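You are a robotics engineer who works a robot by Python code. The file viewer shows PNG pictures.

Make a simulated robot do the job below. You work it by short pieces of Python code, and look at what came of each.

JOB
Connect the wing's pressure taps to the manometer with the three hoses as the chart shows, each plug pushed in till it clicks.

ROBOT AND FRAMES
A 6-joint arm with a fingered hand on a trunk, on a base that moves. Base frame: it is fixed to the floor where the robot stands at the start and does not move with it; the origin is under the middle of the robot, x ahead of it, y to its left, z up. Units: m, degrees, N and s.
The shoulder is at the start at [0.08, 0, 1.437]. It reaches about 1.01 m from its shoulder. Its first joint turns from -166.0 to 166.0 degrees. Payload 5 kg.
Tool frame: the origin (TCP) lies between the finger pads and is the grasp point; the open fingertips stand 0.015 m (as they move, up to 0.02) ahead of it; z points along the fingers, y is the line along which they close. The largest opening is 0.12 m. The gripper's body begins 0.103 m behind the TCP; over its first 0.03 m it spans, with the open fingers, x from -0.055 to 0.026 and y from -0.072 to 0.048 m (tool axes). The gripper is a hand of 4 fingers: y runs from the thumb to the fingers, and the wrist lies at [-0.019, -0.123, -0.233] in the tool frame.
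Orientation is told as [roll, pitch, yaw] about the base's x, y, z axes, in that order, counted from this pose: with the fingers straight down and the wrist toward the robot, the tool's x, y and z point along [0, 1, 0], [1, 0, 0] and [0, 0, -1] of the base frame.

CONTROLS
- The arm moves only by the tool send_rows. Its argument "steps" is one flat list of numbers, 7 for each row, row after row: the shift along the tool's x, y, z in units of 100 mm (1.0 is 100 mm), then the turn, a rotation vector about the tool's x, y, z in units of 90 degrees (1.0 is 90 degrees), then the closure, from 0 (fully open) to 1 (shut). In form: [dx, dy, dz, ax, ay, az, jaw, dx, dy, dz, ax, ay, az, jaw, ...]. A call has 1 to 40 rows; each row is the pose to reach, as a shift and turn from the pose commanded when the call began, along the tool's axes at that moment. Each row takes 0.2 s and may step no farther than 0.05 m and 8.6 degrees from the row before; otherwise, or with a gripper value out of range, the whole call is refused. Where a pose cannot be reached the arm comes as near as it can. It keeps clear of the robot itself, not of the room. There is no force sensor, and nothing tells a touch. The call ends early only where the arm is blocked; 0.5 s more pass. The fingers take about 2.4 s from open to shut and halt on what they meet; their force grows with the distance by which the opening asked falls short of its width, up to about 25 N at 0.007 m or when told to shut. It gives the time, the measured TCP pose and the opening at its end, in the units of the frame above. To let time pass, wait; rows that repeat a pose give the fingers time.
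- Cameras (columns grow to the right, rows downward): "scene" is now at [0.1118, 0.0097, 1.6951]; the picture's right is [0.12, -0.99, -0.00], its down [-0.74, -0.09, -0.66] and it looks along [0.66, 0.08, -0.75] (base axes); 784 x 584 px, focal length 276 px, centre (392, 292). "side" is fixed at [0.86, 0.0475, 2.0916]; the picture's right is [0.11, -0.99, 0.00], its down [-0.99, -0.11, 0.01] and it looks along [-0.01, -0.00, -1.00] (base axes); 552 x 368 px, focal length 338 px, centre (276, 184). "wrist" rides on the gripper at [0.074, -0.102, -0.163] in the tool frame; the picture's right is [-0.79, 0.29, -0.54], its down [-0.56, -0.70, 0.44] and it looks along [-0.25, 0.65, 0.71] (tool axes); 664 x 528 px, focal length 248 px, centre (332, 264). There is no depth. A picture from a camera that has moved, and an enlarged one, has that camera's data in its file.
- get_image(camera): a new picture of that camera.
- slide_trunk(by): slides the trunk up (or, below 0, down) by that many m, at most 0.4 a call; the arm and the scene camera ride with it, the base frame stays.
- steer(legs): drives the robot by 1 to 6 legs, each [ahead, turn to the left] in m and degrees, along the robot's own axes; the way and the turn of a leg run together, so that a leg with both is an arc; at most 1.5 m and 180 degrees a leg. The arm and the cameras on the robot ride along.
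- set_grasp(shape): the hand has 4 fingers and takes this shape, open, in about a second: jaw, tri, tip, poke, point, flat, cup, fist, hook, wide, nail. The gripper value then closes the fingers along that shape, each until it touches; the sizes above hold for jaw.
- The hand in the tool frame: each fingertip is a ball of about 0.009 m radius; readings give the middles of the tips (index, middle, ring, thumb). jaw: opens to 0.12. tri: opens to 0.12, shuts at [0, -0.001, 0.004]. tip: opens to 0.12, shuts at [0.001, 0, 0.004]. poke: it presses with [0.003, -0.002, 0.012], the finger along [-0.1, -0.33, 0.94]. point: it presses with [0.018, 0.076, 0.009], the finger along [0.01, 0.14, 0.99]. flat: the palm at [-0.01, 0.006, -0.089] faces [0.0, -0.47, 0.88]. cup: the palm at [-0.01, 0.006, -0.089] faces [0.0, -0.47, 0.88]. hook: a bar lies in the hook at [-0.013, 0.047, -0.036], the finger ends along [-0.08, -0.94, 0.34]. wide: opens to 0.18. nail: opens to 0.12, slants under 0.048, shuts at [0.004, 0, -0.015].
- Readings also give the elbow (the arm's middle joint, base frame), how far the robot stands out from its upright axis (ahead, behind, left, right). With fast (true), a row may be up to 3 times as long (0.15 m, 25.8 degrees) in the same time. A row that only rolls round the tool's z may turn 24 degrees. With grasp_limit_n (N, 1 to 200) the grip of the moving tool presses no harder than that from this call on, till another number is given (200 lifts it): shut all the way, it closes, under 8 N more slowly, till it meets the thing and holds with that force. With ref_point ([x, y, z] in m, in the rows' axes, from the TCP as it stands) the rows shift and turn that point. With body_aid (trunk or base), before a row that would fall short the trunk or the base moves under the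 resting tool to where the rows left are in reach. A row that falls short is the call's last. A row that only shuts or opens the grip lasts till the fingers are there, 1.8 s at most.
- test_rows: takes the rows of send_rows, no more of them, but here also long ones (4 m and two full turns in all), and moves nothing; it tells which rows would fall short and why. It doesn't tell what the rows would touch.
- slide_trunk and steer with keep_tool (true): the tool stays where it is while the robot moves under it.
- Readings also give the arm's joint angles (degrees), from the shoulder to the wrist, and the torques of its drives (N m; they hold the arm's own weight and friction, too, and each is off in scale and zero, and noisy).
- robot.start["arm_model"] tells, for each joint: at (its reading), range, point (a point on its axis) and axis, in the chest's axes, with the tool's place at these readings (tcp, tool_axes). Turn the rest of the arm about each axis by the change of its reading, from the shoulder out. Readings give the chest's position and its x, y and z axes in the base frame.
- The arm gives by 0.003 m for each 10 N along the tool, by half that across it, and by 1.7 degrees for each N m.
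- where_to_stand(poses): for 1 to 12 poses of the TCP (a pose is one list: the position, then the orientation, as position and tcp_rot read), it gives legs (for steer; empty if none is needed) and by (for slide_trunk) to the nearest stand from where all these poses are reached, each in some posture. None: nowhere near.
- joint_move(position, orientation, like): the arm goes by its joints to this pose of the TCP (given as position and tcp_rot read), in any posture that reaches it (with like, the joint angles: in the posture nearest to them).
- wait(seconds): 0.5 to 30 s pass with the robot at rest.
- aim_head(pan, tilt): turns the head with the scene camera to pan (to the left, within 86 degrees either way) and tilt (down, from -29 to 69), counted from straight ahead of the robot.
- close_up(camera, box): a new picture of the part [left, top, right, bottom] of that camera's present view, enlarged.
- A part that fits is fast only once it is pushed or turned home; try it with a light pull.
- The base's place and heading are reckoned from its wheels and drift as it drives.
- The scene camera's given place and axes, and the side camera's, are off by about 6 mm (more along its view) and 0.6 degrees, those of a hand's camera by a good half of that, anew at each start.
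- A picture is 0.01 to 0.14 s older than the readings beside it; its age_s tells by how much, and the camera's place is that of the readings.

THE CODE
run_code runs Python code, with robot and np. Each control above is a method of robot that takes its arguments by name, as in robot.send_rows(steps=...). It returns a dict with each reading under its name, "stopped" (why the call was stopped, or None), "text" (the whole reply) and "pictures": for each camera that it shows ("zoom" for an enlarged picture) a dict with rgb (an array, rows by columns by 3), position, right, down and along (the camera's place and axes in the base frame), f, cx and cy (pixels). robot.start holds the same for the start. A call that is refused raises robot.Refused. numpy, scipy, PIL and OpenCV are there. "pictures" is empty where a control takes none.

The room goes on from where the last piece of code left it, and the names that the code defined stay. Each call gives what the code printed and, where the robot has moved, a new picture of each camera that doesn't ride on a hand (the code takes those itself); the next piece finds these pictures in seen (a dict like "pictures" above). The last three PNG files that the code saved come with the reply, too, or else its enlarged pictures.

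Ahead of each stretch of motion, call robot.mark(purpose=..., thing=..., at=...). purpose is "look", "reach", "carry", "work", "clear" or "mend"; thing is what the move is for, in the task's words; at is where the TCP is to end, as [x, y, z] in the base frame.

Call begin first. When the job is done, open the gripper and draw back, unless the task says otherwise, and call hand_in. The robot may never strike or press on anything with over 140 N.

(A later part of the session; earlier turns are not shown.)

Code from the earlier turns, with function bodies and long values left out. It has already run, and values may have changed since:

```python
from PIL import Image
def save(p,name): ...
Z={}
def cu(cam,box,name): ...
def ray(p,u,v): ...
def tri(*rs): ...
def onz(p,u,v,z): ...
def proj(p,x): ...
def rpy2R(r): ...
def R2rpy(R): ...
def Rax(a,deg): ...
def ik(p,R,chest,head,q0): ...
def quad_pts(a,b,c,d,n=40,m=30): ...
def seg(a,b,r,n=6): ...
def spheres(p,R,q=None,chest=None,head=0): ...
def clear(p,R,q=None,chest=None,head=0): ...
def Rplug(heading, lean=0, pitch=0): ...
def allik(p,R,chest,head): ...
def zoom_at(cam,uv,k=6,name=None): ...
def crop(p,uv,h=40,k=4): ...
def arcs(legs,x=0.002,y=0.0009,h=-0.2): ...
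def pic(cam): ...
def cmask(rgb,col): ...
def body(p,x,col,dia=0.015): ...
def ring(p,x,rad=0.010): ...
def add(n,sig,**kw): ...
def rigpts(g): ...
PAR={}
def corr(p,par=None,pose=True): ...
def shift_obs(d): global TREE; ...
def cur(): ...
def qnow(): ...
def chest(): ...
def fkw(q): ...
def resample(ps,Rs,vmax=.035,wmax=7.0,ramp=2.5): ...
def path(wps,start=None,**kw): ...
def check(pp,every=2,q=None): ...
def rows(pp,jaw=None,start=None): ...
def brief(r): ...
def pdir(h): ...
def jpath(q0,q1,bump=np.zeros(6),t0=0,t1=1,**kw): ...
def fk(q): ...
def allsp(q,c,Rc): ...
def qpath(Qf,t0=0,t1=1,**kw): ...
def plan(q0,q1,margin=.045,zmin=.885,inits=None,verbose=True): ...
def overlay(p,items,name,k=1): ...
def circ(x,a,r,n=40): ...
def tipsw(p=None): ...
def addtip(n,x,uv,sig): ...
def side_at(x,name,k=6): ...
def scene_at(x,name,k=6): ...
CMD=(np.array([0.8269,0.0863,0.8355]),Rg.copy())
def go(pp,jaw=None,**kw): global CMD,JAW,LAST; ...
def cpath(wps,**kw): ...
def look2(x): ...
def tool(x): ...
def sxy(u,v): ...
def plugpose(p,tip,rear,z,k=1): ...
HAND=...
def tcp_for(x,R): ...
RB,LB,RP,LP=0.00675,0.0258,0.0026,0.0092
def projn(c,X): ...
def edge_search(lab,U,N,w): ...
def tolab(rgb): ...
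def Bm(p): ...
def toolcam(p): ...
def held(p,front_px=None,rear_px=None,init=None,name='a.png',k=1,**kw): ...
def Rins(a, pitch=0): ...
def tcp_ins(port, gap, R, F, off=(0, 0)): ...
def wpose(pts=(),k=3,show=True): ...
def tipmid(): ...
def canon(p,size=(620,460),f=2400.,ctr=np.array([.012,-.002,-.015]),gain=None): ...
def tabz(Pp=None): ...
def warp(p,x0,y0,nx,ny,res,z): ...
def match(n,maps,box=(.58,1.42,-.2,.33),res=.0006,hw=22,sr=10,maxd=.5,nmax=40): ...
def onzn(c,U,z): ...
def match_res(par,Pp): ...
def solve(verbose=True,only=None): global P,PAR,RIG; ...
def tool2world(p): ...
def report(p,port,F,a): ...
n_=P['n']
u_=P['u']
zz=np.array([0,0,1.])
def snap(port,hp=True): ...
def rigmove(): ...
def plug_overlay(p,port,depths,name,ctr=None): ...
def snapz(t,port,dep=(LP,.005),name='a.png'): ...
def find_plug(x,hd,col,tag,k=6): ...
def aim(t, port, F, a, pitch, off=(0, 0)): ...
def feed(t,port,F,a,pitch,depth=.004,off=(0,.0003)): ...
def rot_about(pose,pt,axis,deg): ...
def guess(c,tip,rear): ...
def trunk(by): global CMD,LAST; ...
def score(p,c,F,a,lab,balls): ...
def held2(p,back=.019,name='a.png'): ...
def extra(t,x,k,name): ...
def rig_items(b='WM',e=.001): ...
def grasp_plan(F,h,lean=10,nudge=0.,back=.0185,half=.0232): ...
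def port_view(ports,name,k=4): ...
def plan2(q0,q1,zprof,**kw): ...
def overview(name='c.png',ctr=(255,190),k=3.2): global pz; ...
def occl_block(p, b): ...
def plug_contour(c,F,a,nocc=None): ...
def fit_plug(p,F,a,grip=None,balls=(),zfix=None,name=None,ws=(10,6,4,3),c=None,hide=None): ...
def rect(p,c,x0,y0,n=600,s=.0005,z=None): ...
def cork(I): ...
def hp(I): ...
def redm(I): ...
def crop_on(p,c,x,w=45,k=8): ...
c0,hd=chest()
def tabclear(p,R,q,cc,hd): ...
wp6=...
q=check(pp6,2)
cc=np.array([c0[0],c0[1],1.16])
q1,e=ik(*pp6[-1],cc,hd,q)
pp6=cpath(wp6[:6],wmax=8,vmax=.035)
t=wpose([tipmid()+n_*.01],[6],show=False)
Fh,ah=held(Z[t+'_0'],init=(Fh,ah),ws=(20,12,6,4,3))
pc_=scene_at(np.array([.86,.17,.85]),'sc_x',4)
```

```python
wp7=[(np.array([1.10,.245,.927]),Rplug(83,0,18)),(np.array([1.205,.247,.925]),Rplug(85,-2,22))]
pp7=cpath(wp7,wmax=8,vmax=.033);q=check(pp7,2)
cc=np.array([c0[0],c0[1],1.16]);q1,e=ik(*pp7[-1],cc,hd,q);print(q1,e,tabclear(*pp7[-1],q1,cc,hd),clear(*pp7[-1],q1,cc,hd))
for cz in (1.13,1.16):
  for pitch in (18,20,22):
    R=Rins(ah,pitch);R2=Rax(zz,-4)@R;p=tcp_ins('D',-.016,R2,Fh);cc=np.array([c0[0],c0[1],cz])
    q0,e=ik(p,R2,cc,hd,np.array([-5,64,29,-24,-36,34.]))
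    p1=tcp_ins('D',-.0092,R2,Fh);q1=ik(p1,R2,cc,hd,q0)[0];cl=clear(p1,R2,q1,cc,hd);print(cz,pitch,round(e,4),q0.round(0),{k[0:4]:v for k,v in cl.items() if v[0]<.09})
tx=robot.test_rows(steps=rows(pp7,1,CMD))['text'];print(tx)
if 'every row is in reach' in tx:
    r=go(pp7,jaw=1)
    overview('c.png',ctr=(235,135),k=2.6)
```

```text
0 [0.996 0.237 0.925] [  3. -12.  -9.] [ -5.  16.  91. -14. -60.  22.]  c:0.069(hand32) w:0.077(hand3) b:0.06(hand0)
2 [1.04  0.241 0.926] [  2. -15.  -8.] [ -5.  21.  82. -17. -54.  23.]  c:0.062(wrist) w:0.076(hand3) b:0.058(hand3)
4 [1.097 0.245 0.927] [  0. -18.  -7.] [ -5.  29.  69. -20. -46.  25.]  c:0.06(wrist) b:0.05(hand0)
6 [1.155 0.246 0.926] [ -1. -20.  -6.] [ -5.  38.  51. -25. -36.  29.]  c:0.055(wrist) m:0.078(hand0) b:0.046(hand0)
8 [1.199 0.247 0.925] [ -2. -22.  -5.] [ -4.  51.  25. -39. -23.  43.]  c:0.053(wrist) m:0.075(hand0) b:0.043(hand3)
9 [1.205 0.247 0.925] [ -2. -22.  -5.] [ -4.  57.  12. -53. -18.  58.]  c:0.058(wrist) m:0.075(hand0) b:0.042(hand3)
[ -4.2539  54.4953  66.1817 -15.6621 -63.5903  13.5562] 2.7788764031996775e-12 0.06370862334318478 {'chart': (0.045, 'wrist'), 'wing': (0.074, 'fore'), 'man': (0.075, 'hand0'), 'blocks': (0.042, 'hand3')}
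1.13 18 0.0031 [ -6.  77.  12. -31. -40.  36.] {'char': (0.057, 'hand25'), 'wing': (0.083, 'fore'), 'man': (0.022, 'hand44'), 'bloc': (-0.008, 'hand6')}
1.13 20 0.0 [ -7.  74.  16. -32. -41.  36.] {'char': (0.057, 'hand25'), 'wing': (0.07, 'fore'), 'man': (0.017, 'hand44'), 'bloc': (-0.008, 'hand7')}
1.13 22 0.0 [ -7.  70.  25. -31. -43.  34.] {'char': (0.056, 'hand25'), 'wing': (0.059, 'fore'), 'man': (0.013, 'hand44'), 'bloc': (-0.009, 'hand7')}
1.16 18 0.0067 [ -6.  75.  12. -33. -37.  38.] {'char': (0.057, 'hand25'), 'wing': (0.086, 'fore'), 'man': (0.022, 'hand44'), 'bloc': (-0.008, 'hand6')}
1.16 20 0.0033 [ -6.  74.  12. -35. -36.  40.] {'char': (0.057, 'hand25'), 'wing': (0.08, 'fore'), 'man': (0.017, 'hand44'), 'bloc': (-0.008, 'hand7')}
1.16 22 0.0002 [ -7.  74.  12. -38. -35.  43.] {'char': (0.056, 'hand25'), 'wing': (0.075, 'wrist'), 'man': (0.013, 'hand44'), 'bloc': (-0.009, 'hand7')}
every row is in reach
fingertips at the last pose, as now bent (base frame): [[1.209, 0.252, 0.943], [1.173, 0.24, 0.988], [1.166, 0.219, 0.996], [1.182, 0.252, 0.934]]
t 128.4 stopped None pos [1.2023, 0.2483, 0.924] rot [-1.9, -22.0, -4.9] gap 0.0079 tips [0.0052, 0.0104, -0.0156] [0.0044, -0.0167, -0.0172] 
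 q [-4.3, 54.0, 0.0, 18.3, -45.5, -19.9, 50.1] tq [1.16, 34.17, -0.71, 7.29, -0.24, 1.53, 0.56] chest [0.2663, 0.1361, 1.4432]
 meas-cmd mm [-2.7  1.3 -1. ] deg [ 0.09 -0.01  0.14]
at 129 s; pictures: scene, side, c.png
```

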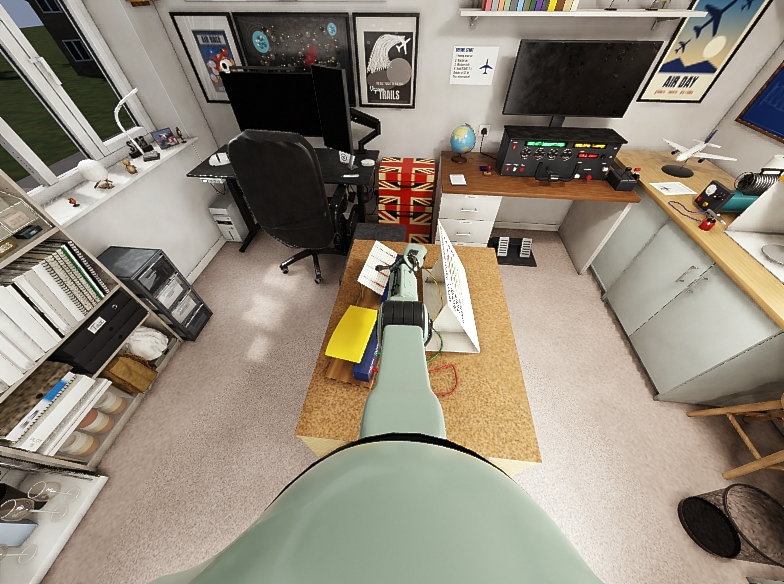

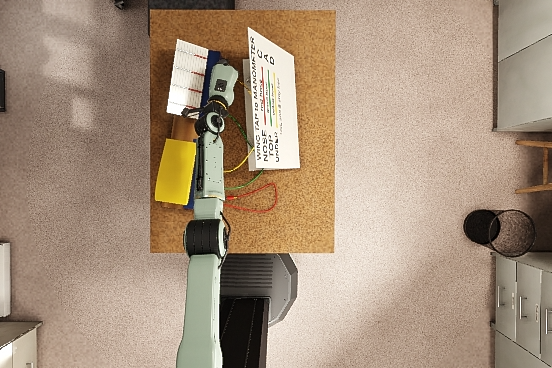

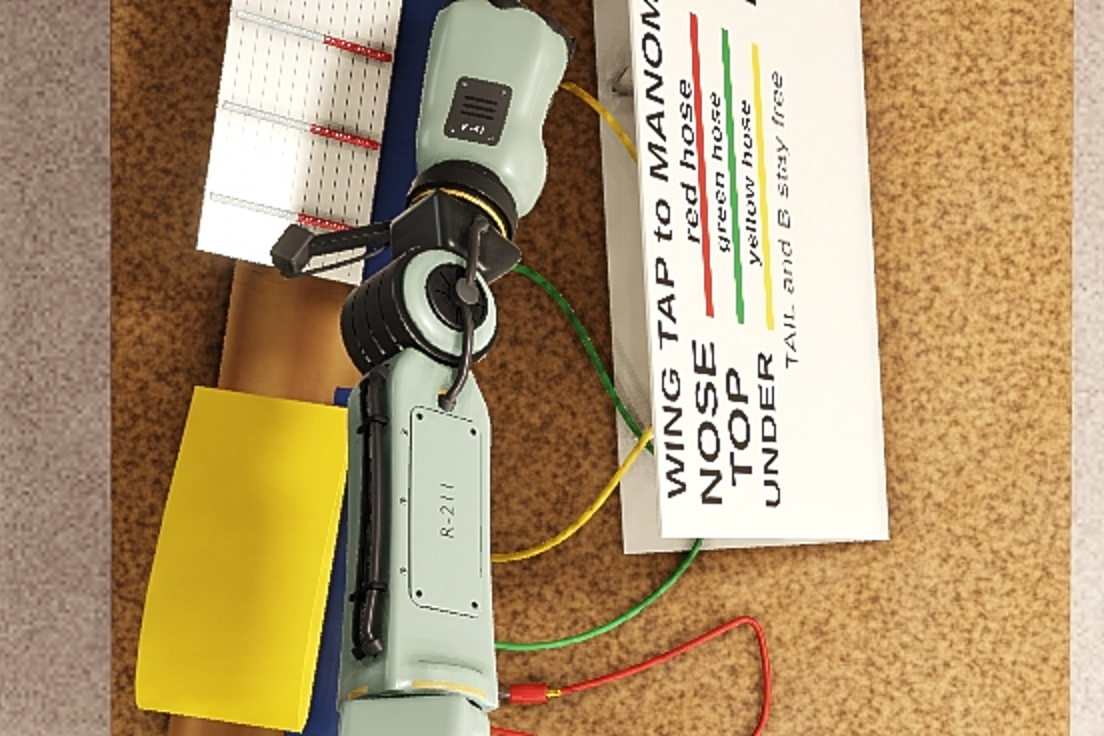

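```python
for i,(c_,r_) in enumerate(HAND):
    if i<16 or i>42: print(i,np.round(c_,3),r_)
for k in Z:
    if k[0]=='w' and '_' not in k and 'tcp' in Z[k] and ('pose_'+k) in PAR:
        pos,R=tool2world(Z[k])
        if pos[1]>.27:
            cl=clear(pos,R);print(k,pos.round(4),R2rpy(R).round(0),{k_[0:4]:v for k_,v in cl.items() if v[0]<.03})
```

```text
0 [ 0.003 -0.02  -0.016] 0.012
1 [ 0.002 -0.033 -0.021] 0.012
2 [ 0.001 -0.046 -0.026] 0.012
3 [ 0.    -0.046 -0.026] 0.013
4 [ 0.    -0.049 -0.04 ] 0.013
5 [ 0.    -0.052 -0.055] 0.013
6 [ 0.    -0.05  -0.065] 0.022
7 [ 0.    -0.048 -0.074] 0.022
8 [ 0.001 -0.046 -0.083] 0.022
9 [ 0.001 -0.044 -0.092] 0.022
10 [ 0.002 -0.042 -0.101] 0.022
11 [ 0.002 -0.04  -0.11 ] 0.022
12 [ 0.004  0.02  -0.016] 0.011
13 [ 0.004  0.03  -0.02 ] 0.011
14 [ 0.003  0.04  -0.023] 0.011
15 [ 0.003  0.04  -0.023] 0.012
43 [-0.019 -0.123 -0.233] 0.042
44 [ 0.076 -0.107 -0.171] 0.021
45 [ 0.074 -0.108 -0.175] 0.012
46 [ 0.059 -0.104 -0.178] 0.012
47 [ 0.044 -0.101 -0.181] 0.012
48 [ 0.03  -0.097 -0.184] 0.012
49 [ 0.015 -0.094 -0.187] 0.012
50 [ 0.   -0.09 -0.19] 0.012
w19 [0.8227 0.2756 0.8505] [-4.  0. -4.] {'wing': (0.025, 'hand31'), 'bloc': (0.01, 'hand6')}
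w20 [0.823  0.2804 0.851 ] [-4.  0. -4.] {'wing': (0.021, 'hand31'), 'bloc': (0.007, 'hand18')}
w21 [0.8233 0.2836 0.8518] [-4.  0. -4.] {'wing': (0.019, 'hand31'), 'bloc': (0.004, 'hand4')}
w22 [0.8233 0.288  0.8513] [-4. -0. -4.] {'wing': (0.015, 'hand31'), 'bloc': (-0.0, 'hand4')}
w23 [0.8229 0.2857 0.8516] [-4. -0. -4.] {'wing': (0.017, 'hand31'), 'bloc': (0.002, 'hand18')}
w29 [1.087  0.2789 0.8514] [  4. -10.   1.] {'bloc': (0.002, 'hand16')}
w30 [1.0855 0.2817 0.8492] [  4. -10.  -7.] {'bloc': (0.005, 'hand16')}
w31 [1.0845 0.2803 0.8497] [  4. -10.  -6.] {'bloc': (0.006, 'hand16')}
w36 [0.7644 0.274  0.8474] [  0.  -6. -14.] {'bloc': (0.01, 'hand6')}
w37 [0.763  0.2884 0.8478] [  0.  -6. -14.] {'wing': (0.023, 'hand32'), 'bloc': (0.004, 'hand6')}
w38 [0.7633 0.2897 0.848 ] [  0.  -6. -14.] {'wing': (0.022, 'hand32'), 'bloc': (0.004, 'hand6')}
w39 [0.7632 0.2859 0.8487] [  0.  -6. -14.] {'wing': (0.025, 'hand32'), 'bloc': (0.005, 'hand6')}
w45 [0.8805 0.2712 0.8482] [-4.  4. -5.] {'wing': (0.029, 'hand31'), 'bloc': (0.012, 'hand6')}
w46 [0.8794 0.2819 0.8488] [ -4.   4. -11.] {'wing': (0.015, 'hand7'), 'bloc': (-0.001, 'hand4')}
w47 [0.8787 0.2801 0.8494] [ -4.   4. -10.] {'wing': (0.018, 'hand7'), 'bloc': (0.001, 'hand4')}
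at 129 s; pictures: none, as the robot has not moved
```

```python
psi=RIG['psi']+90
def Dpose(port,lean,pitch,yaw,extra=.002):
    R=Rplug(psi+yaw,lean,pitch);g=P[port]-n_*(.0189-extra);return g-R@np.array([.0042,-.002,-.016]),R
for dx in (0,.012):
 for pitch in (14,18,22,26):
  for lean in (-4,1,6):
    s=''
    for yaw in (0,-4,-8):
        p,R=Dpose('D',lean,pitch,yaw);cc=np.array([c0[0]+dx,c0[1],1.11])
        q0,e=ik(p+n_*.005,R,cc,hd,np.array([-5,64,29,-24,-36,34.]));cl=clear(p,R,q0,cc,hd)
        s+=' | yaw %d J4 %2.0f%s b %.3f(%s) m %.3f w %.3f'%(yaw,q0[2],'!' if e>5e-4 else ' ',cl['blocks'][0],cl['blocks'][1][4:],cl['man'][0],cl['wing'][0])
    print(dx,pitch,lean,s)
print(tabclear(*CMD,ik(*CMD,np.array([c0[0],c0[1],1.11]),hd,np.array([-4,54,66,-15,-63,13.]))[0],np.array([c0[0],c0[1],1.11]),hd))
```

```text
0 14 -4  | yaw 0 J4 12! b -0.003(6) m 0.036 w 0.099 | yaw -4 J4 12! b -0.007(6) m 0.031 w 0.095 | yaw -8 J4 12! b -0.011(6) m 0.027 w 0.091
0 14 1  | yaw 0 J4 12! b 0.001(6) m 0.042 w 0.107 | yaw -4 J4 12! b -0.003(6) m 0.038 w 0.101 | yaw -8 J4 12! b -0.007(6) m 0.034 w 0.096
0 14 6  | yaw 0 J4 12! b 0.006(6) m 0.047 w 0.115 | yaw -4 J4 12! b 0.001(6) m 0.043 w 0.108 | yaw -8 J4 12! b -0.003(6) m 0.039 w 0.102
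0 18 -4  | yaw 0 J4 18  b -0.003(6) m 0.028 w 0.084 | yaw -4 J4 12! b -0.007(6) m 0.022 w 0.083 | yaw -8 J4 12! b -0.011(6) m 0.018 w 0.078
0 18 1  | yaw 0 J4 24  b 0.001(6) m 0.040 w 0.088 | yaw -4 J4 23  b -0.003(6) m 0.034 w 0.082 | yaw -8 J4 18  b -0.007(6) m 0.029 w 0.080
0 18 6  | yaw 0 J4 27  b 0.006(6) m 0.047 w 0.095 | yaw -4 J4 27  b 0.001(6) m 0.043 w 0.086 | yaw -8 J4 27  b -0.003(6) m 0.039 w 0.080
0 22 -4  | yaw 0 J4 31  b -0.004(7) m 0.018 w 0.063 | yaw -4 J4 28  b -0.008(7) m 0.013 w 0.058 | yaw -8 J4 23  b -0.012(7) m 0.008 w 0.057
0 22 1  | yaw 0 J4 34  b 0.001(7) m 0.031 w 0.071 | yaw -4 J4 33  b -0.003(7) m 0.025 w 0.064 | yaw -8 J4 31  b -0.008(7) m 0.020 w 0.058
0 22 6  | yaw 0 J4 35  b 0.006(7) m 0.042 w 0.081 | yaw -4 J4 36  b 0.002(7) m 0.036 w 0.072 | yaw -8 J4 35  b -0.003(7) m 0.031 w 0.063
0 26 -4  | yaw 0 J4 38  b -0.004(7) m 0.009 w 0.049 | yaw -4 J4 36  b -0.009(7) m 0.003 w 0.042 | yaw -8 J4 32  b -0.013(7) m -0.002 w 0.038
0 26 1  | yaw 0 J4 40  b 0.001(7) m 0.021 w 0.059 | yaw -4 J4 39  b -0.004(7) m 0.015 w 0.050 | yaw -8 J4 37  b -0.008(7) m 0.010 w 0.043
0 26 6  | yaw 0 J4 41  b 0.006(7) m 0.032 w 0.070 | yaw -4 J4 41  b 0.002(7) m 0.026 w 0.060 | yaw -8 J4 40  b -0.003(7) m 0.021 w 0.050
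0.012 14 -4  | yaw 0 J4 20  b -0.003(6) m 0.036 w 0.092 | yaw -4 J4 12  b -0.007(6) m 0.031 w 0.096 | yaw -8 J4 12! b -0.011(6) m 0.027 w 0.091
0.012 14 1  | yaw 0 J4 26  b 0.001(6) m 0.042 w 0.094 | yaw -4 J4 25  b -0.003(6) m 0.038 w 0.090 | yaw -8 J4 22  b -0.007(6) m 0.034 w 0.087
0.012 14 6  | yaw 0 J4 28  b 0.006(6) m 0.047 w 0.097 | yaw -4 J4 29  b 0.001(6) m 0.043 w 0.090 | yaw -8 J4 29  b -0.003(6) m 0.039 w 0.085
0.012 18 -4  | yaw 0 J4 33  b -0.003(6) m 0.028 w 0.069 | yaw -4 J4 31  b -0.007(6) m 0.022 w 0.067 | yaw -8 J4 27  b -0.011(6) m 0.018 w 0.065
0.012 18 1  | yaw 0 J4 36  b 0.001(6) m 0.040 w 0.075 | yaw -4 J4 35  b -0.003(6) m 0.034 w 0.070 | yaw -8 J4 33  b -0.007(6) m 0.029 w 0.066
0.012 18 6  | yaw 0 J4 37  b 0.006(6) m 0.047 w 0.082 | yaw -4 J4 38  b 0.001(6) m 0.043 w 0.075 | yaw -8 J4 37  b -0.003(6) m 0.039 w 0.069
0.012 22 -4  | yaw 0 J4 40  b -0.004(7) m 0.018 w 0.056 | yaw -4 J4 38  b -0.008(7) m 0.013 w 0.050 | yaw -8 J4 35  b -0.012(7) m 0.008 w 0.046
0.012 22 1  | yaw 0 J4 42  b 0.001(7) m 0.031 w 0.065 | yaw -4 J4 41  b -0.003(7) m 0.025 w 0.057 | yaw -8 J4 40  b -0.008(7) m 0.020 w 0.051
0.012 22 6  | yaw 0 J4 43  b 0.006(7) m 0.042 w 0.076 | yaw -4 J4 43  b 0.002(7) m 0.036 w 0.066 | yaw -8 J4 43  b -0.003(7) m 0.031 w 0.058
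0.012 26 -4  | yaw 0 J4 45  b -0.004(7) m 0.009 w 0.044 | yaw -4 J4 43  b -0.009(7) m 0.003 w 0.037 | yaw -8 J4 41  b -0.013(7) m -0.002 w 0.031
0.012 26 1  | yaw 0 J4 46  b 0.001(7) m 0.021 w 0.055 | yaw -4 J4 46  b -0.004(7) m 0.015 w 0.046 | yaw -8 J4 44  b -0.008(7) m 0.010 w 0.038
0.012 26 6  | yaw 0 J4 47  b 0.006(7) m 0.032 w 0.067 | yaw -4 J4 47  b 0.002(7) m 0.026 w 0.057 | yaw -8 J4 47  b -0.003(7) m 0.021 w 0.047
0.037895596553626565
at 129 s; pictures: none, as the robot has not moved
```

```python
robot.mark(purpose='carry',thing='yellow plug to D',at=[float(x) for x in P['D']-n_*.05-zz*.015])
r=robot.slide_trunk(by=-.31,keep_tool=True);LAST=r;brief(r);print(r['text'][:300]);print((cur()[0]-CMD[0])*1e3, r.get('elbow'))
t=snap('D')
Fh,ah=held(Z[t+'_0'],init=(Fh,ah),ws=(20,12,6,4,3))
report(Z[t],'D',Fh,ah)
Image.fromarray(Z[t]['rgb']).resize((996,792),Image.BICUBIC).save('b.png')
```

```text
t 133.8 stopped None pos [1.2033, 0.2477, 0.9249] rot [-1.9, -22.0, -4.9] gap 0.0079 tips [0.0052, 0.0104, -0.0156] [0.0044, -0.0167, -0.0172] 
 q [-4.3, 56.2, 0.0, 67.3, -15.4, -66.3, 12.8] tq [1.29, 34.42, -0.71, 7.11, -0.35, 2.7, 0.58] chest [0.266, 0.1362, 1.1351]
t: 133.8
position: [1.2033, 0.2477, 0.9249]
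tcp_rot: [-1.9, -22.0, -4.9]
finger_gap: 0.0079
shape: nail
fingertips: [[0.0052, 0.0104, -0.0156], [-0.0109, -0.0027, -0.069], [-0.0323, -0.0053, -0.0774], [0.0044, -0.0167, -0.0172]]
joint angles: [-4.3, 56.2, 0.0, 67.3, -15.4, -66.3, 12.8]
joint torques
[-1.7  0.7 -0.1] [0.7033, 0.2008, 0.9414]
w56
w56 22 ncc 0.95 mean [ 1.32 -0.81] sd [0.12 0.13]
w56_1 3 ncc 0.98 mean [ 1.12 -0.77] sd [0.02 0.03]
F [ 0.021   0.001  -0.0098] axis [0.9779 0.134  0.1607] lean 9.3 yaw 7.7 rms 0.99 43 mid [ 0.0048 -0.0022 -0.0164] grip behind front 0.0174 off [ 0.0007 -0.0009 -0.0038]
D pin tip: along row -56.9 up 70.7 gap 14.6 mm; axis yaw -14.2 pitch -7.5  tool-cmd [-0.7 -1.5 -0.5]
at 135 s; pictures: scene, side, a.png, b.png
```

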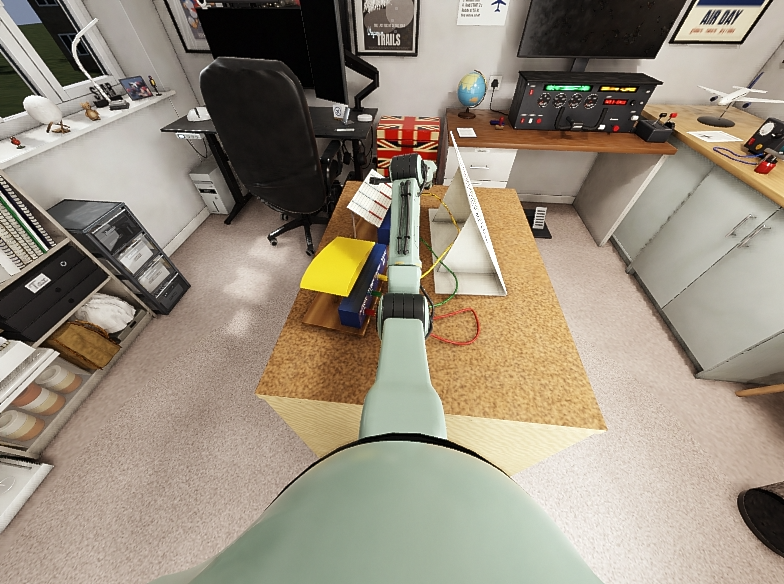

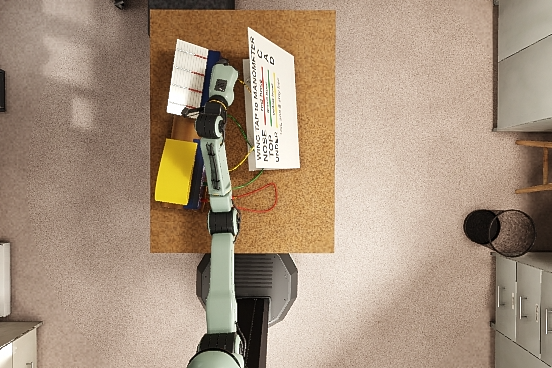

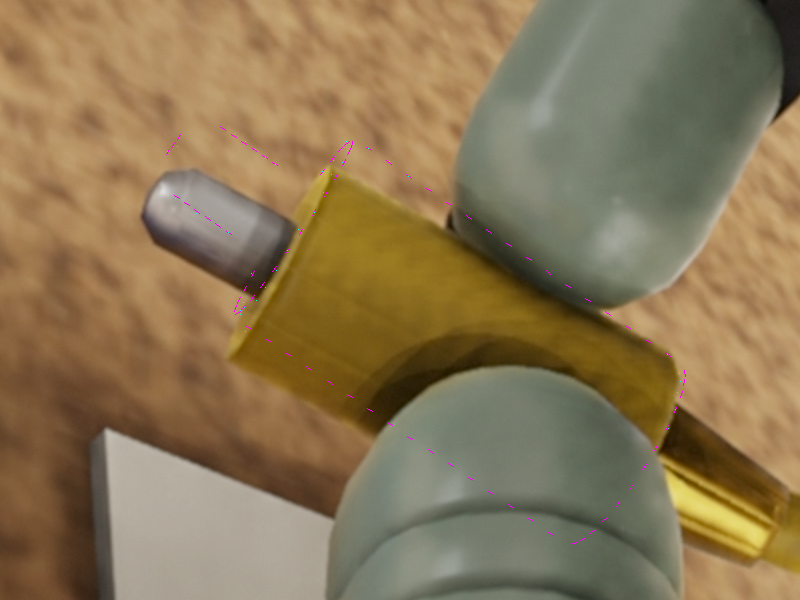

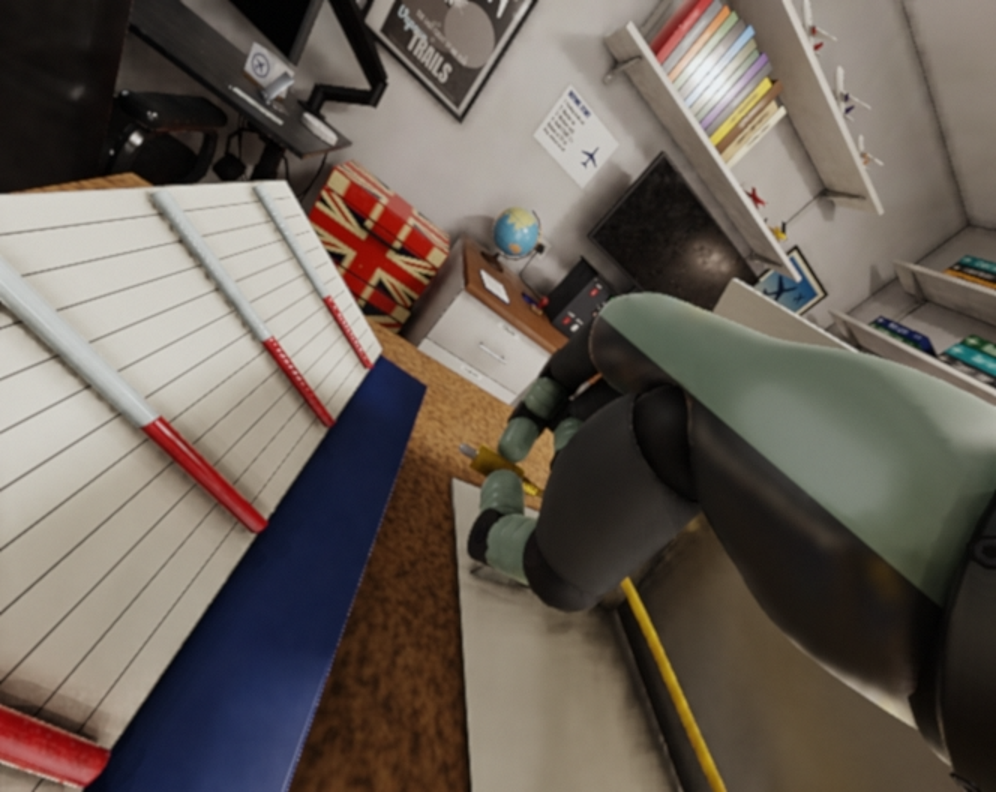

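```python
Fh,ah=held2(Z[t+'_0'],.019)
report(Z[t],'D',Fh,ah)
```

```text
scores [np.float64(2.71), np.float64(2.71), np.float64(2.71), np.float64(2.71), np.float64(2.71), np.float64(2.71), np.float64(2.71), np.float64(2.67)]
F [ 0.0206 -0.0008 -0.0082] axis [0.9786 0.0448 0.2009] lean 11.6 yaw 2.6 rms 0.56 51 mid [ 0.0048 -0.0022 -0.0164] grip behind front 0.0171 off [ 0.001  -0.0006 -0.0048]
D pin tip: along row -58.7 up 67.9 gap 15.1 mm; axis yaw -10.3 pitch -11.6  tool-cmd [-0.7 -1.5 -0.5]
at 135 s; pictures: a.png
```

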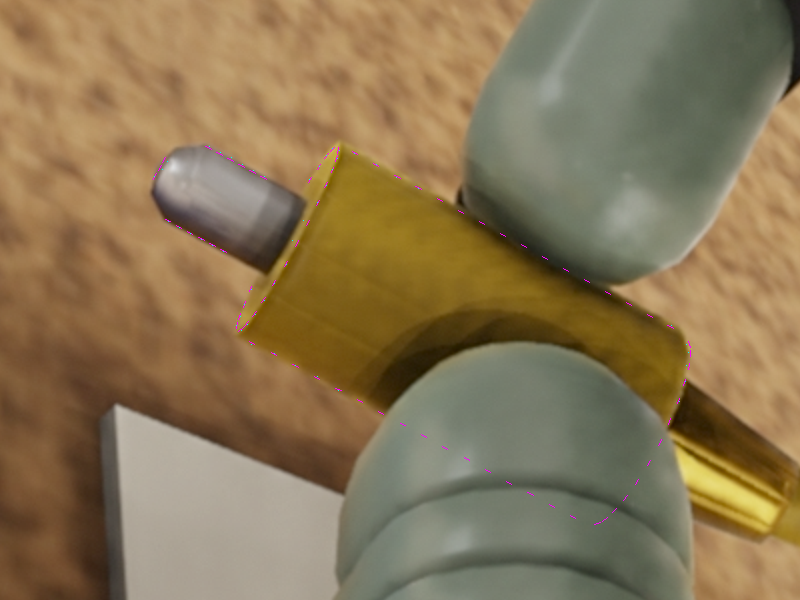

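```python
cc,hd=chest()
for pitch in (17,19,21,23):
    R=Rins(ah,pitch);s=''
    for yw,gp in ((0,.014),(0,-.004),(-7,-.016)):
        R2=Rax(zz,yw)@R;p=tcp_ins('D',gp,R2,Fh)
        q0,e=ik(p,R2,cc,hd,np.array([-5,64,29,-24,-36,34.]));cl=clear(tcp_ins('D',max(gp,-.011),R2,Fh),R2,q0,cc,hd)
        s+=' | J4 %2.0f%s '%(q0[2],'!' if e>5e-4 else '')+' '.join('%s %.3f(%s)'%(k[0],v[0],v[1]) for k,v in cl.items() if v[0]<.04)
    print(pitch,R2rpy(R).round(1),s)
```

```text
17 [ 10.8 -17.2   0.6]  | J4 24 c -0.010(wrist) b 0.033(hand15) | J4 21 c 0.005(wrist) b 0.016(hand15) | J4 28 c 0.027(wrist) b 0.004(hand6)
19 [ 10.7 -19.2   0.6]  | J4 30 c -0.006(wrist) b 0.033(hand15) | J4 28 c 0.008(wrist) b 0.016(hand15) | J4 32 c 0.032(wrist) b 0.003(hand6)
21 [ 10.6 -21.2   0.7]  | J4 34 c -0.002(wrist) b 0.032(hand15) | J4 32 c 0.013(wrist) b 0.015(hand15) | J4 36 c 0.036(wrist) b 0.004(hand6)
23 [ 10.5 -23.2   0.7]  | J4 37 c 0.002(wrist) b 0.032(hand15) | J4 35 c 0.017(wrist) b 0.015(hand15) | J4 39 b 0.004(hand6)
at 135 s; pictures: none, as the robot has not moved
```

```python
Rd=Rplug(psi+0.5,7,20)
def tcp_tip(x,R,F,a): return x-R@(F+a*LP)
bias=np.array([-.001,-.0015,-.001])
pt=tcp_tip(P['D']-n_*.013+zz*.0005,Rd,Fh,ah)-bias
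wp8=[(CMD[0]*.45+pt*.55+zz*.006,Rplug(psi-1,3,21)),(pt,Rd)]
pp8=cpath(wp8,vmax=.028);check(pp8,1)
tx=robot.test_rows(steps=rows(pp8,1,CMD))['text'];print(tx)
if 'every row is in reach' in tx:
    r=go(pp8,jaw=1)
    t=snap('D');Fh,ah=held2(Z[t+'_0'],.018);report(Z[t],'D',Fh,ah)
    Image.fromarray(Z[t]['rgb']).resize((996,792),Image.BICUBIC).save('b.png')
    overview('c.png',ctr=(235,100),k=4)
```

```text
0 [1.209 0.247 0.922] [ -1. -22.  -5.] [ -4.  57.  65. -14. -65.  13.]  c:0.041(wrist) w:0.071(upper) m:0.073(hand0) b:0.04(hand0)
1 [1.221 0.247 0.911] [  0. -22.  -4.] [ -3.  58.  61. -12. -61.  12.]  c:0.029(wrist) w:0.076(upper) m:0.071(hand0) b:0.034(hand0)
2 [1.239 0.248 0.892] [  3. -21.  -3.] [ -2.  60.  53.  -7. -56.  11.]  c:0.014(wrist) m:0.069(hand0) b:0.029(hand0)
3 [1.255 0.248 0.872] [  5. -20.  -2.] [ -0.  63.  44.  -4. -49.  10.]  c:0.01(wrist) m:0.068(hand6) b:0.029(hand12)
4 [1.264 0.248 0.858] [  7. -20.  -2.] [  0.  65.  37.  -1. -45.   8.]  c:0.01(wrist) m:0.068(hand6) b:0.028(hand6)
5 [1.267 0.248 0.854] [  7. -20.  -2.] [  0.  66.  34.   0. -43.   8.]  c:0.01(wrist) m:0.066(hand44) b:0.028(hand6)
every row is in reach
fingertips at the last pose, as now bent (base frame): [[1.271, 0.251, 0.871], [1.239, 0.229, 0.915], [1.235, 0.206, 0.92], [1.246, 0.249, 0.864]]
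t 136.0 stopped None pos [1.2662, 0.2472, 0.8514] rot [6.8, -19.9, -1.6] gap 0.0078 tips [0.0052, 0.0104, -0.0156] [0.0034, -0.015, -0.017] 
 q [0.3, 65.0, 0.0, 36.3, -0.1, -43.9, 7.8] tq [0.96, 37.02, -0.86, 8.63, 0.17, 2.74, 0.59] chest [0.2659, 0.1361, 1.1352]
 meas-cmd mm [-1.  -0.9 -2.3] deg [-0.19  0.11 -0.07]
w57
w57 8 ncc 0.96 mean [ 0.61 -0.36] sd [0.08 0.14]
w57_1 no matches
scores [np.float64(2.13), np.float64(2.12), np.float64(2.12), np.float64(2.11), np.float64(1.78), np.float64(1.7), np.float64(1.66), np.float64(1.4)]
F [ 0.0186 -0.0001 -0.004 ] axis [0.923  0.0725 0.3779] lean 22.3 yaw 4.2 rms 0.45 42 mid [ 0.0043 -0.0013 -0.0163] grip behind front 0.0179 off [ 0.0022  0.0001 -0.0055]
D pin tip: along row 3.2 up -5.5 gap 15.4 mm; axis yaw -8.7 pitch -13.0  tool-cmd [-0.9 -2.2 -1.6]
at 140 s; pictures: scene, side, a.png, b.png, c.png
```

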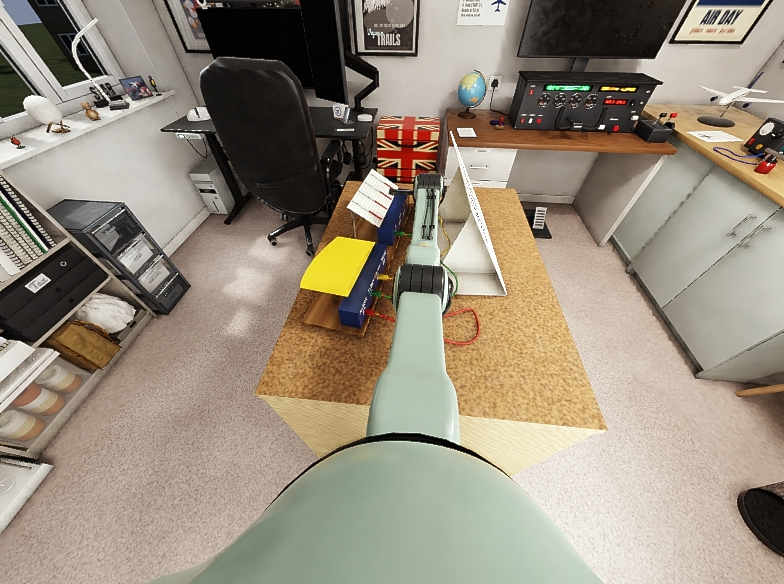

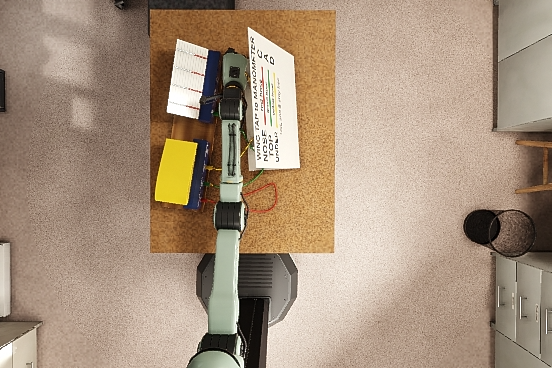

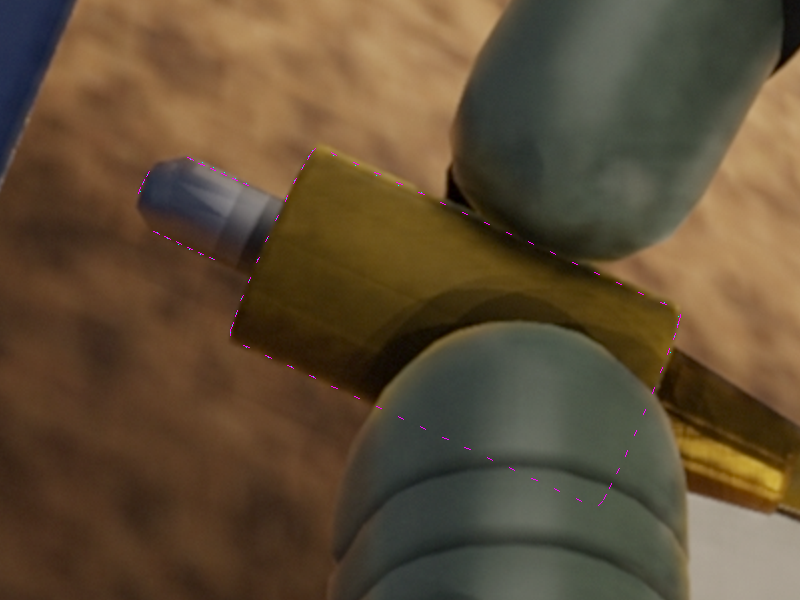

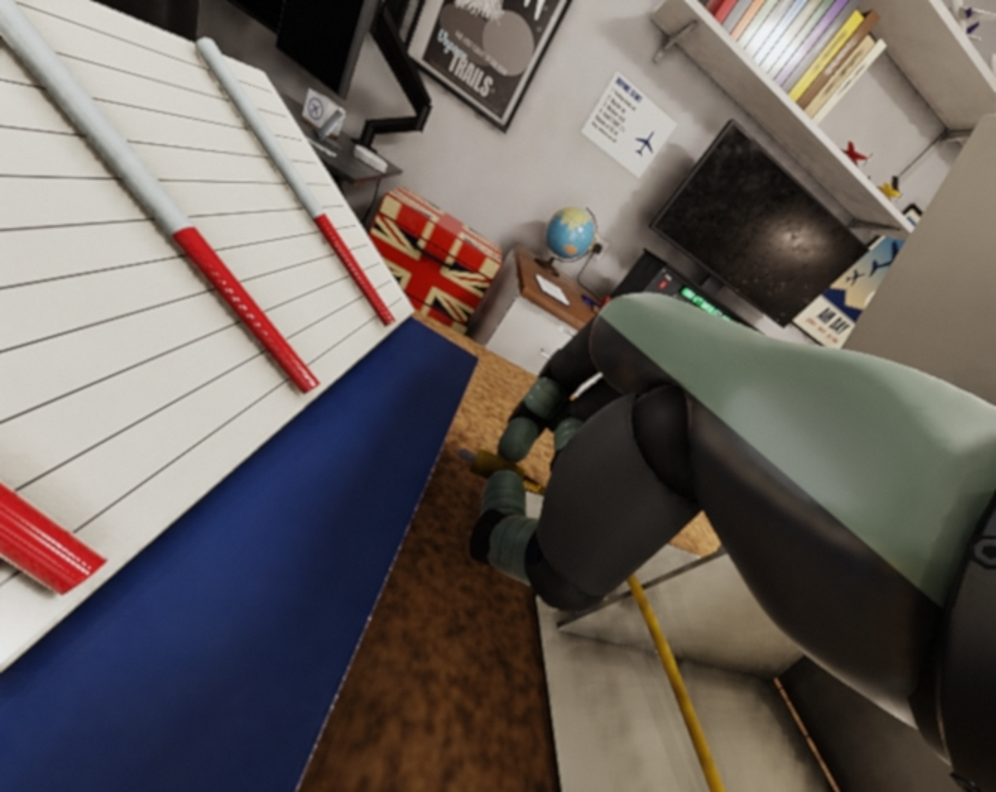

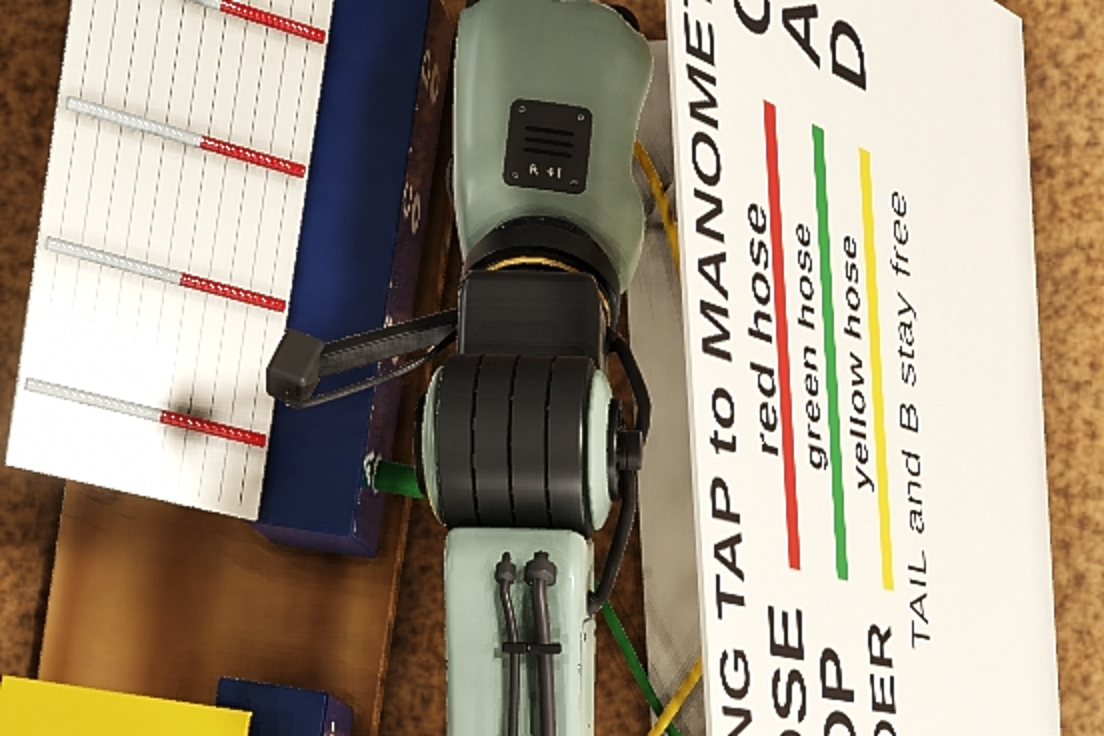

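```python
t=wpose([tipmid()+n_*.010,CMD[0]-n_*.08-u_*.04],[6,2.5],show=False)
F0,a0=Fh,ah
Fh,ah=held(Z[t+'_0'],init=(Fh,ah),ws=(12,6,4,3))
print((Fh-F0)*1e3)
Image.fromarray(Z[t+'_1']['rgb']).resize((996,792),Image.BICUBIC).save('b.png')
for k in Z:
    if k[0]=='w' and '_' not in k and 'tips' in Z[k]: print(k,(Z[k]['tips'][[0,3]]*1e3).round(1).tolist())
```

```text
w58
F [ 0.0186  0.0002 -0.003 ] axis [0.9219 0.0831 0.3785] lean 22.3 yaw 4.8 rms 0.3 42 mid [ 0.0043 -0.0013 -0.0163] grip behind front 0.0184 off [ 0.0026 -0.     -0.0064]
[-0.0011  0.3024  1.0558]
w4 [[-0.5, 26.6, 4.9], [0.4, -27.5, 2.7]]
w5 [[1.6, 21.2, 5.1], [0.2, -22.0, 3.8]]
w6 [[3.3, 6.7, 1.9], [2.4, -5.8, -0.7]]
w7 [[3.3, 6.7, 1.9], [2.4, -5.8, -0.7]]
w8 [[1.2, 22.1, 5.4], [0.6, -22.2, 3.6]]
w9 [[2.4, 11.0, 6.0], [1.0, -16.8, 4.9]]
w10 [[2.8, 6.3, 5.1], [0.1, -8.6, 4.2]]
w11 [[3.6, 23.7, -15.9], [2.5, -24.0, -16.3]]
w12 [[3.6, 23.7, -15.9], [2.5, -24.0, -16.3]]
w13 [[3.6, 23.7, -15.9], [1.9, -23.0, -15.7]]
w14 [[3.6, 23.7, -15.9], [2.5, -22.4, -16.1]]
w15 [[5.1, 13.6, -14.6], [2.5, -17.6, -16.9]]
w16 [[4.7, 13.0, -14.6], [3.5, -17.9, -17.3]]
w17 [[5.1, 11.0, -13.4], [4.5, -16.1, -16.8]]
w18 [[5.1, 11.0, -13.4], [2.1, -16.0, -17.1]]
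w19 [[5.1, 11.0, -13.4], [2.4, -15.9, -15.3]]
w20 [[5.1, 11.0, -13.4], [2.4, -15.9, -15.3]]
w21 [[5.0, 11.0, -13.0], [1.5, -14.8, -15.6]]
w22 [[5.0, 11.0, -13.0], [1.5, -14.8, -15.6]]
w23 [[5.6, 10.2, -14.1], [3.7, -16.2, -16.2]]
w24 [[4.2, 22.6, -15.6], [3.0, -24.1, -16.9]]
w25 [[3.9, 14.5, -14.8], [3.3, -18.9, -16.9]]
w26 [[4.8, 10.7, -13.7], [4.6, -16.9, -15.2]]
w27 [[4.8, 10.7, -13.7], [4.6, -16.9, -15.2]]
w28 [[4.8, 10.7, -13.7], [3.6, -15.9, -16.1]]
w29 [[4.8, 10.7, -13.7], [-0.9, -14.3, -17.0]]
w30 [[6.1, 10.8, -13.9], [-0.9, -14.3, -17.0]]
w31 [[5.8, 10.4, -13.6], [1.5, -15.1, -16.9]]
w32 [[4.0, 22.9, -15.8], [3.4, -23.2, -17.2]]
w33 [[4.7, 15.0, -15.4], [3.2, -18.3, -17.3]]
w34 [[6.3, 11.8, -13.2], [3.4, -15.8, -15.8]]
w35 [[6.3, 11.8, -13.2], [3.4, -15.8, -15.8]]
w36 [[6.2, 11.4, -13.8], [3.4, -15.8, -15.8]]
w37 [[5.2, 11.3, -13.4], [-1.6, -13.1, -17.1]]
w38 [[5.2, 11.3, -13.4], [-1.6, -13.1, -17.1]]
w39 [[5.4, 11.0, -13.9], [1.2, -15.3, -16.8]]
w40 [[4.0, 19.0, -14.0], [2.5, -20.2, -16.7]]
w41 [[5.4, 14.1, -14.7], [3.3, -16.3, -16.0]]
w42 [[5.0, 12.9, -15.2], [2.8, -15.3, -17.5]]
w43 [[5.0, 11.9, -14.8], [1.3, -15.5, -16.0]]
w44 [[5.0, 11.9, -14.8], [1.3, -15.5, -16.0]]
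w45 [[5.0, 11.9, -14.8], [1.3, -15.5, -16.0]]
w46 [[5.9, 13.4, -14.2], [0.5, -12.2, -16.5]]
w47 [[6.1, 11.8, -13.8], [2.7, -13.7, -17.3]]
w48 [[3.6, 17.5, -14.3], [2.9, -18.8, -15.6]]
w49 [[5.4, 6.9, -13.3], [2.7, -12.0, -16.6]]
w50 [[5.8, 6.9, -13.5], [2.7, -12.0, -16.6]]
w51 [[5.8, 6.9, -13.5], [2.7, -12.0, -16.6]]
w52 [[3.7, 21.3, -14.7], [3.9, -22.5, -17.5]]
w53 [[3.7, 21.3, -14.7], [3.9, -22.5, -17.5]]
w54 [[4.9, 12.0, -15.9], [3.6, -15.9, -16.9]]
w55 [[4.8, 11.8, -15.1], [3.6, -15.9, -16.9]]
w56 [[5.2, 10.4, -15.6], [4.4, -16.7, -17.2]]
w57 [[5.2, 10.4, -15.6], [3.4, -15.0, -17.0]]
w58 [[5.2, 10.4, -15.6], [3.4, -15.0, -17.0]]
at 144 s; pictures: a.png, b.png
```

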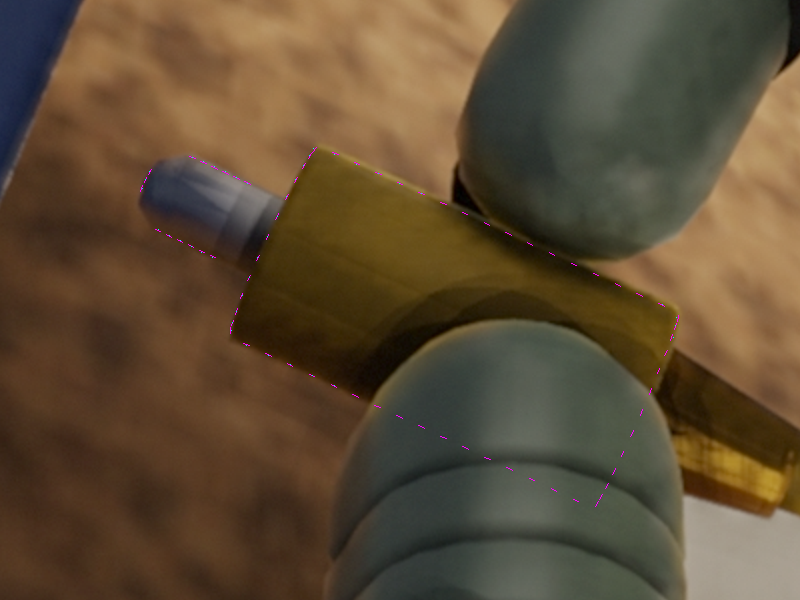

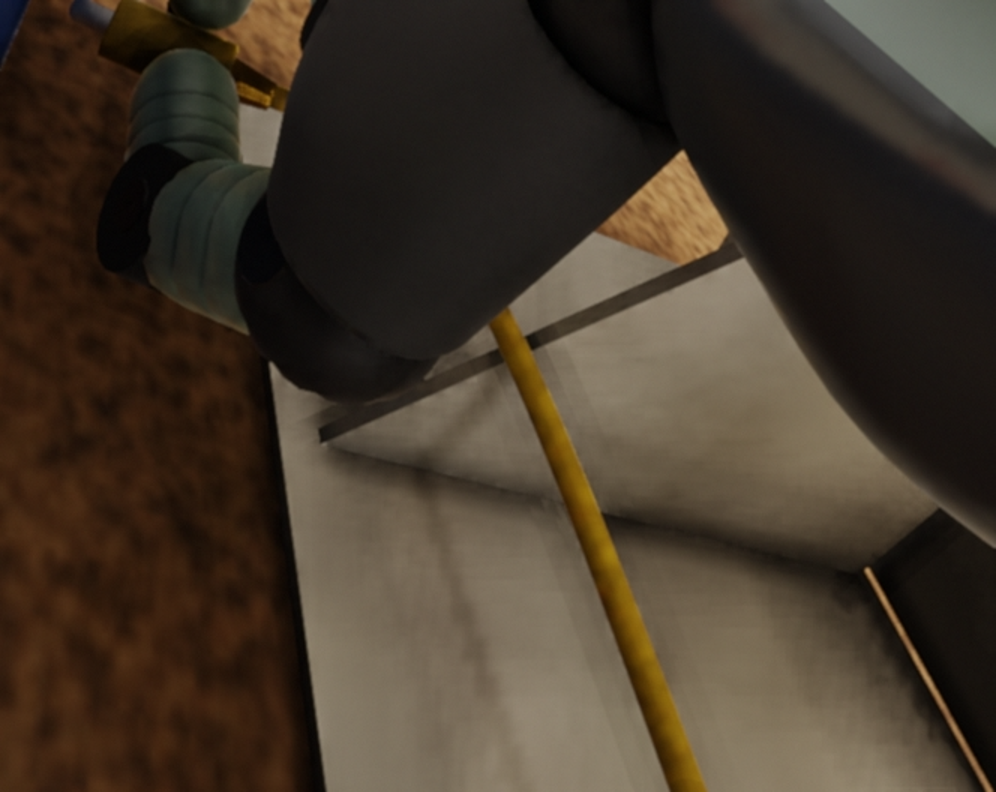

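```python
Fh=(Fh+F0)/2
bias=np.array([-.0009,-.0022,-.0016])
cc,hd=chest()
for gp in (.005,-.003):
 for lean,yw,pitch in ((7,.5,20),(11,.5,20),(13,.5,20),(11,3,20),(13,-1,20),(15,-3,20),(13,.5,23),(15,.5,24)):
    R=Rplug(psi+yw,lean,pitch);p=tcp_tip(P['D']-n_*gp,R,Fh,ah);aw=R@ah
    q0,e=ik(p,R,cc,hd,qnow());cl=clear(p,R,q0,cc,hd)
    print(gp,lean,yw,pitch,'plug yaw %.1f pitch %.1f'%(np.degrees(np.arcsin(-aw@u_)),np.degrees(np.arcsin(aw[2]))),'J4 %2.0f%s '%(q0[2],'!' if e>5e-4 else '')+' '.join('%s %.3f(%s)'%(k[0],v[0],v[1]) for k,v in cl.items() if v[0]<.04))
```

```text
0.005 7 0.5 20 plug yaw -9.2 pitch -12.7 J4 37 c 0.015(wrist) b 0.020(hand6)
0.005 11 0.5 20 plug yaw -7.8 pitch -8.9 J4 36 c 0.006(wrist) b 0.022(hand15)
0.005 13 0.5 20 plug yaw -7.2 pitch -7.1 J4 36 c 0.002(wrist) b 0.023(hand15)
0.005 11 3 20 plug yaw -5.4 pitch -8.9 J4 34 c -0.000(wrist) b 0.021(hand15)
0.005 13 -1 20 plug yaw -8.7 pitch -7.1 J4 37 c 0.006(wrist) b 0.024(hand15)
0.005 15 -3 20 plug yaw -10.0 pitch -5.2 J4 38 c 0.007(wrist) b 0.024(hand6)
0.005 13 0.5 23 plug yaw -7.5 pitch -6.7 J4 40 c 0.008(wrist) b 0.023(hand15)
0.005 15 0.5 24 plug yaw -6.8 pitch -4.7 J4 40 c 0.007(wrist) b 0.024(hand15)
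-0.003 7 0.5 20 plug yaw -9.2 pitch -12.7 J4 36 c 0.022(wrist) b 0.012(hand6)
-0.003 11 0.5 20 plug yaw -7.8 pitch -8.9 J4 36 c 0.013(wrist) b 0.015(hand15)
-0.003 13 0.5 20 plug yaw -7.2 pitch -7.1 J4 35 c 0.009(wrist) b 0.015(hand15)
-0.003 11 3 20 plug yaw -5.4 pitch -8.9 J4 33 c 0.006(wrist) b 0.013(hand15)
-0.003 13 -1 20 plug yaw -8.7 pitch -7.1 J4 36 c 0.012(wrist) b 0.016(hand15)
-0.003 15 -3 20 plug yaw -10.0 pitch -5.2 J4 38 c 0.014(wrist) b 0.016(hand6)
-0.003 13 0.5 23 plug yaw -7.5 pitch -6.7 J4 39 c 0.015(wrist) b 0.015(hand15)
-0.003 15 0.5 24 plug yaw -6.8 pitch -4.7 J4 40 c 0.013(wrist) b 0.016(hand15)
at 144 s; pictures: none, as the robot has not moved
```

```python
PD=P['D']-u_*.0007
Rd=Rplug(psi+2.5,14.5,22);pt=tcp_tip(PD-n_*.0065,Rd,Fh,ah)-bias
pp9=cpath([(pt,Rd)],vmax=.006,wmax=3.5,ramp=1);check(pp9,1)
r=go(pp9,jaw=1)
t=wpose([tipmid()+n_*.010,P['D']+u_*.1-n_*.06],[6,3],show=False)
sv=side_at(P['D']-n_*.01,'sdD')
im=Image.fromarray(sv['rgb']);u=proj(corr(sv),P['D']-n_*.01);im.crop((int(u[0]-70),int(u[1]-50),int(u[0]+70),int(u[1]+50))).resize((1120,800),Image.LANCZOS).save('b.png')
Image.fromarray(Z[t+'_0']['rgb']).resize((996,792),Image.BICUBIC).save('a.png')
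```

```text
0 [1.267 0.25  0.854] [  8. -20.  -1.] [  1.  66.  35.   2. -42.   6.]  c:0.008(wrist) m:0.068(hand44) b:0.028(hand6)
1 [1.266 0.253 0.855] [ 11. -21.  -1.] [  1.  65.  35.   7. -42.   3.]  c:0.003(wrist) m:0.067(hand15) b:0.026(hand15)
2 [1.266 0.256 0.856] [ 13. -22.   0.] [  2.  64.  36.  12. -41.   1.]  c:-0.0(wrist) m:0.064(hand15) b:0.023(hand15)
3 [1.266 0.258 0.856] [ 15. -22.   0.] [  2.  64.  36.  14. -41.  -1.]  c:-0.002(wrist) m:0.063(hand15) b:0.022(hand15)
t 145.7 stopped None pos [1.263, 0.2571, 0.8557] rot [14.5, -21.7, 0.4] gap 0.0075 tips [0.0052, 0.0104, -0.0156] [0.0027, -0.0168, -0.0164] 
 q [2.4, 63.4, 0.0, 37.8, 14.0, -42.2, -0.4] tq [1.77, 37.31, -0.34, 8.15, 0.52, 2.63, 0.54] chest [0.2658, 0.1362, 1.1352]
 meas-cmd mm [-2.6 -0.7 -0.6] deg [-0.   0.3  0. ]
w59
at 147 s; pictures: scene, side, b.png, a.png
```

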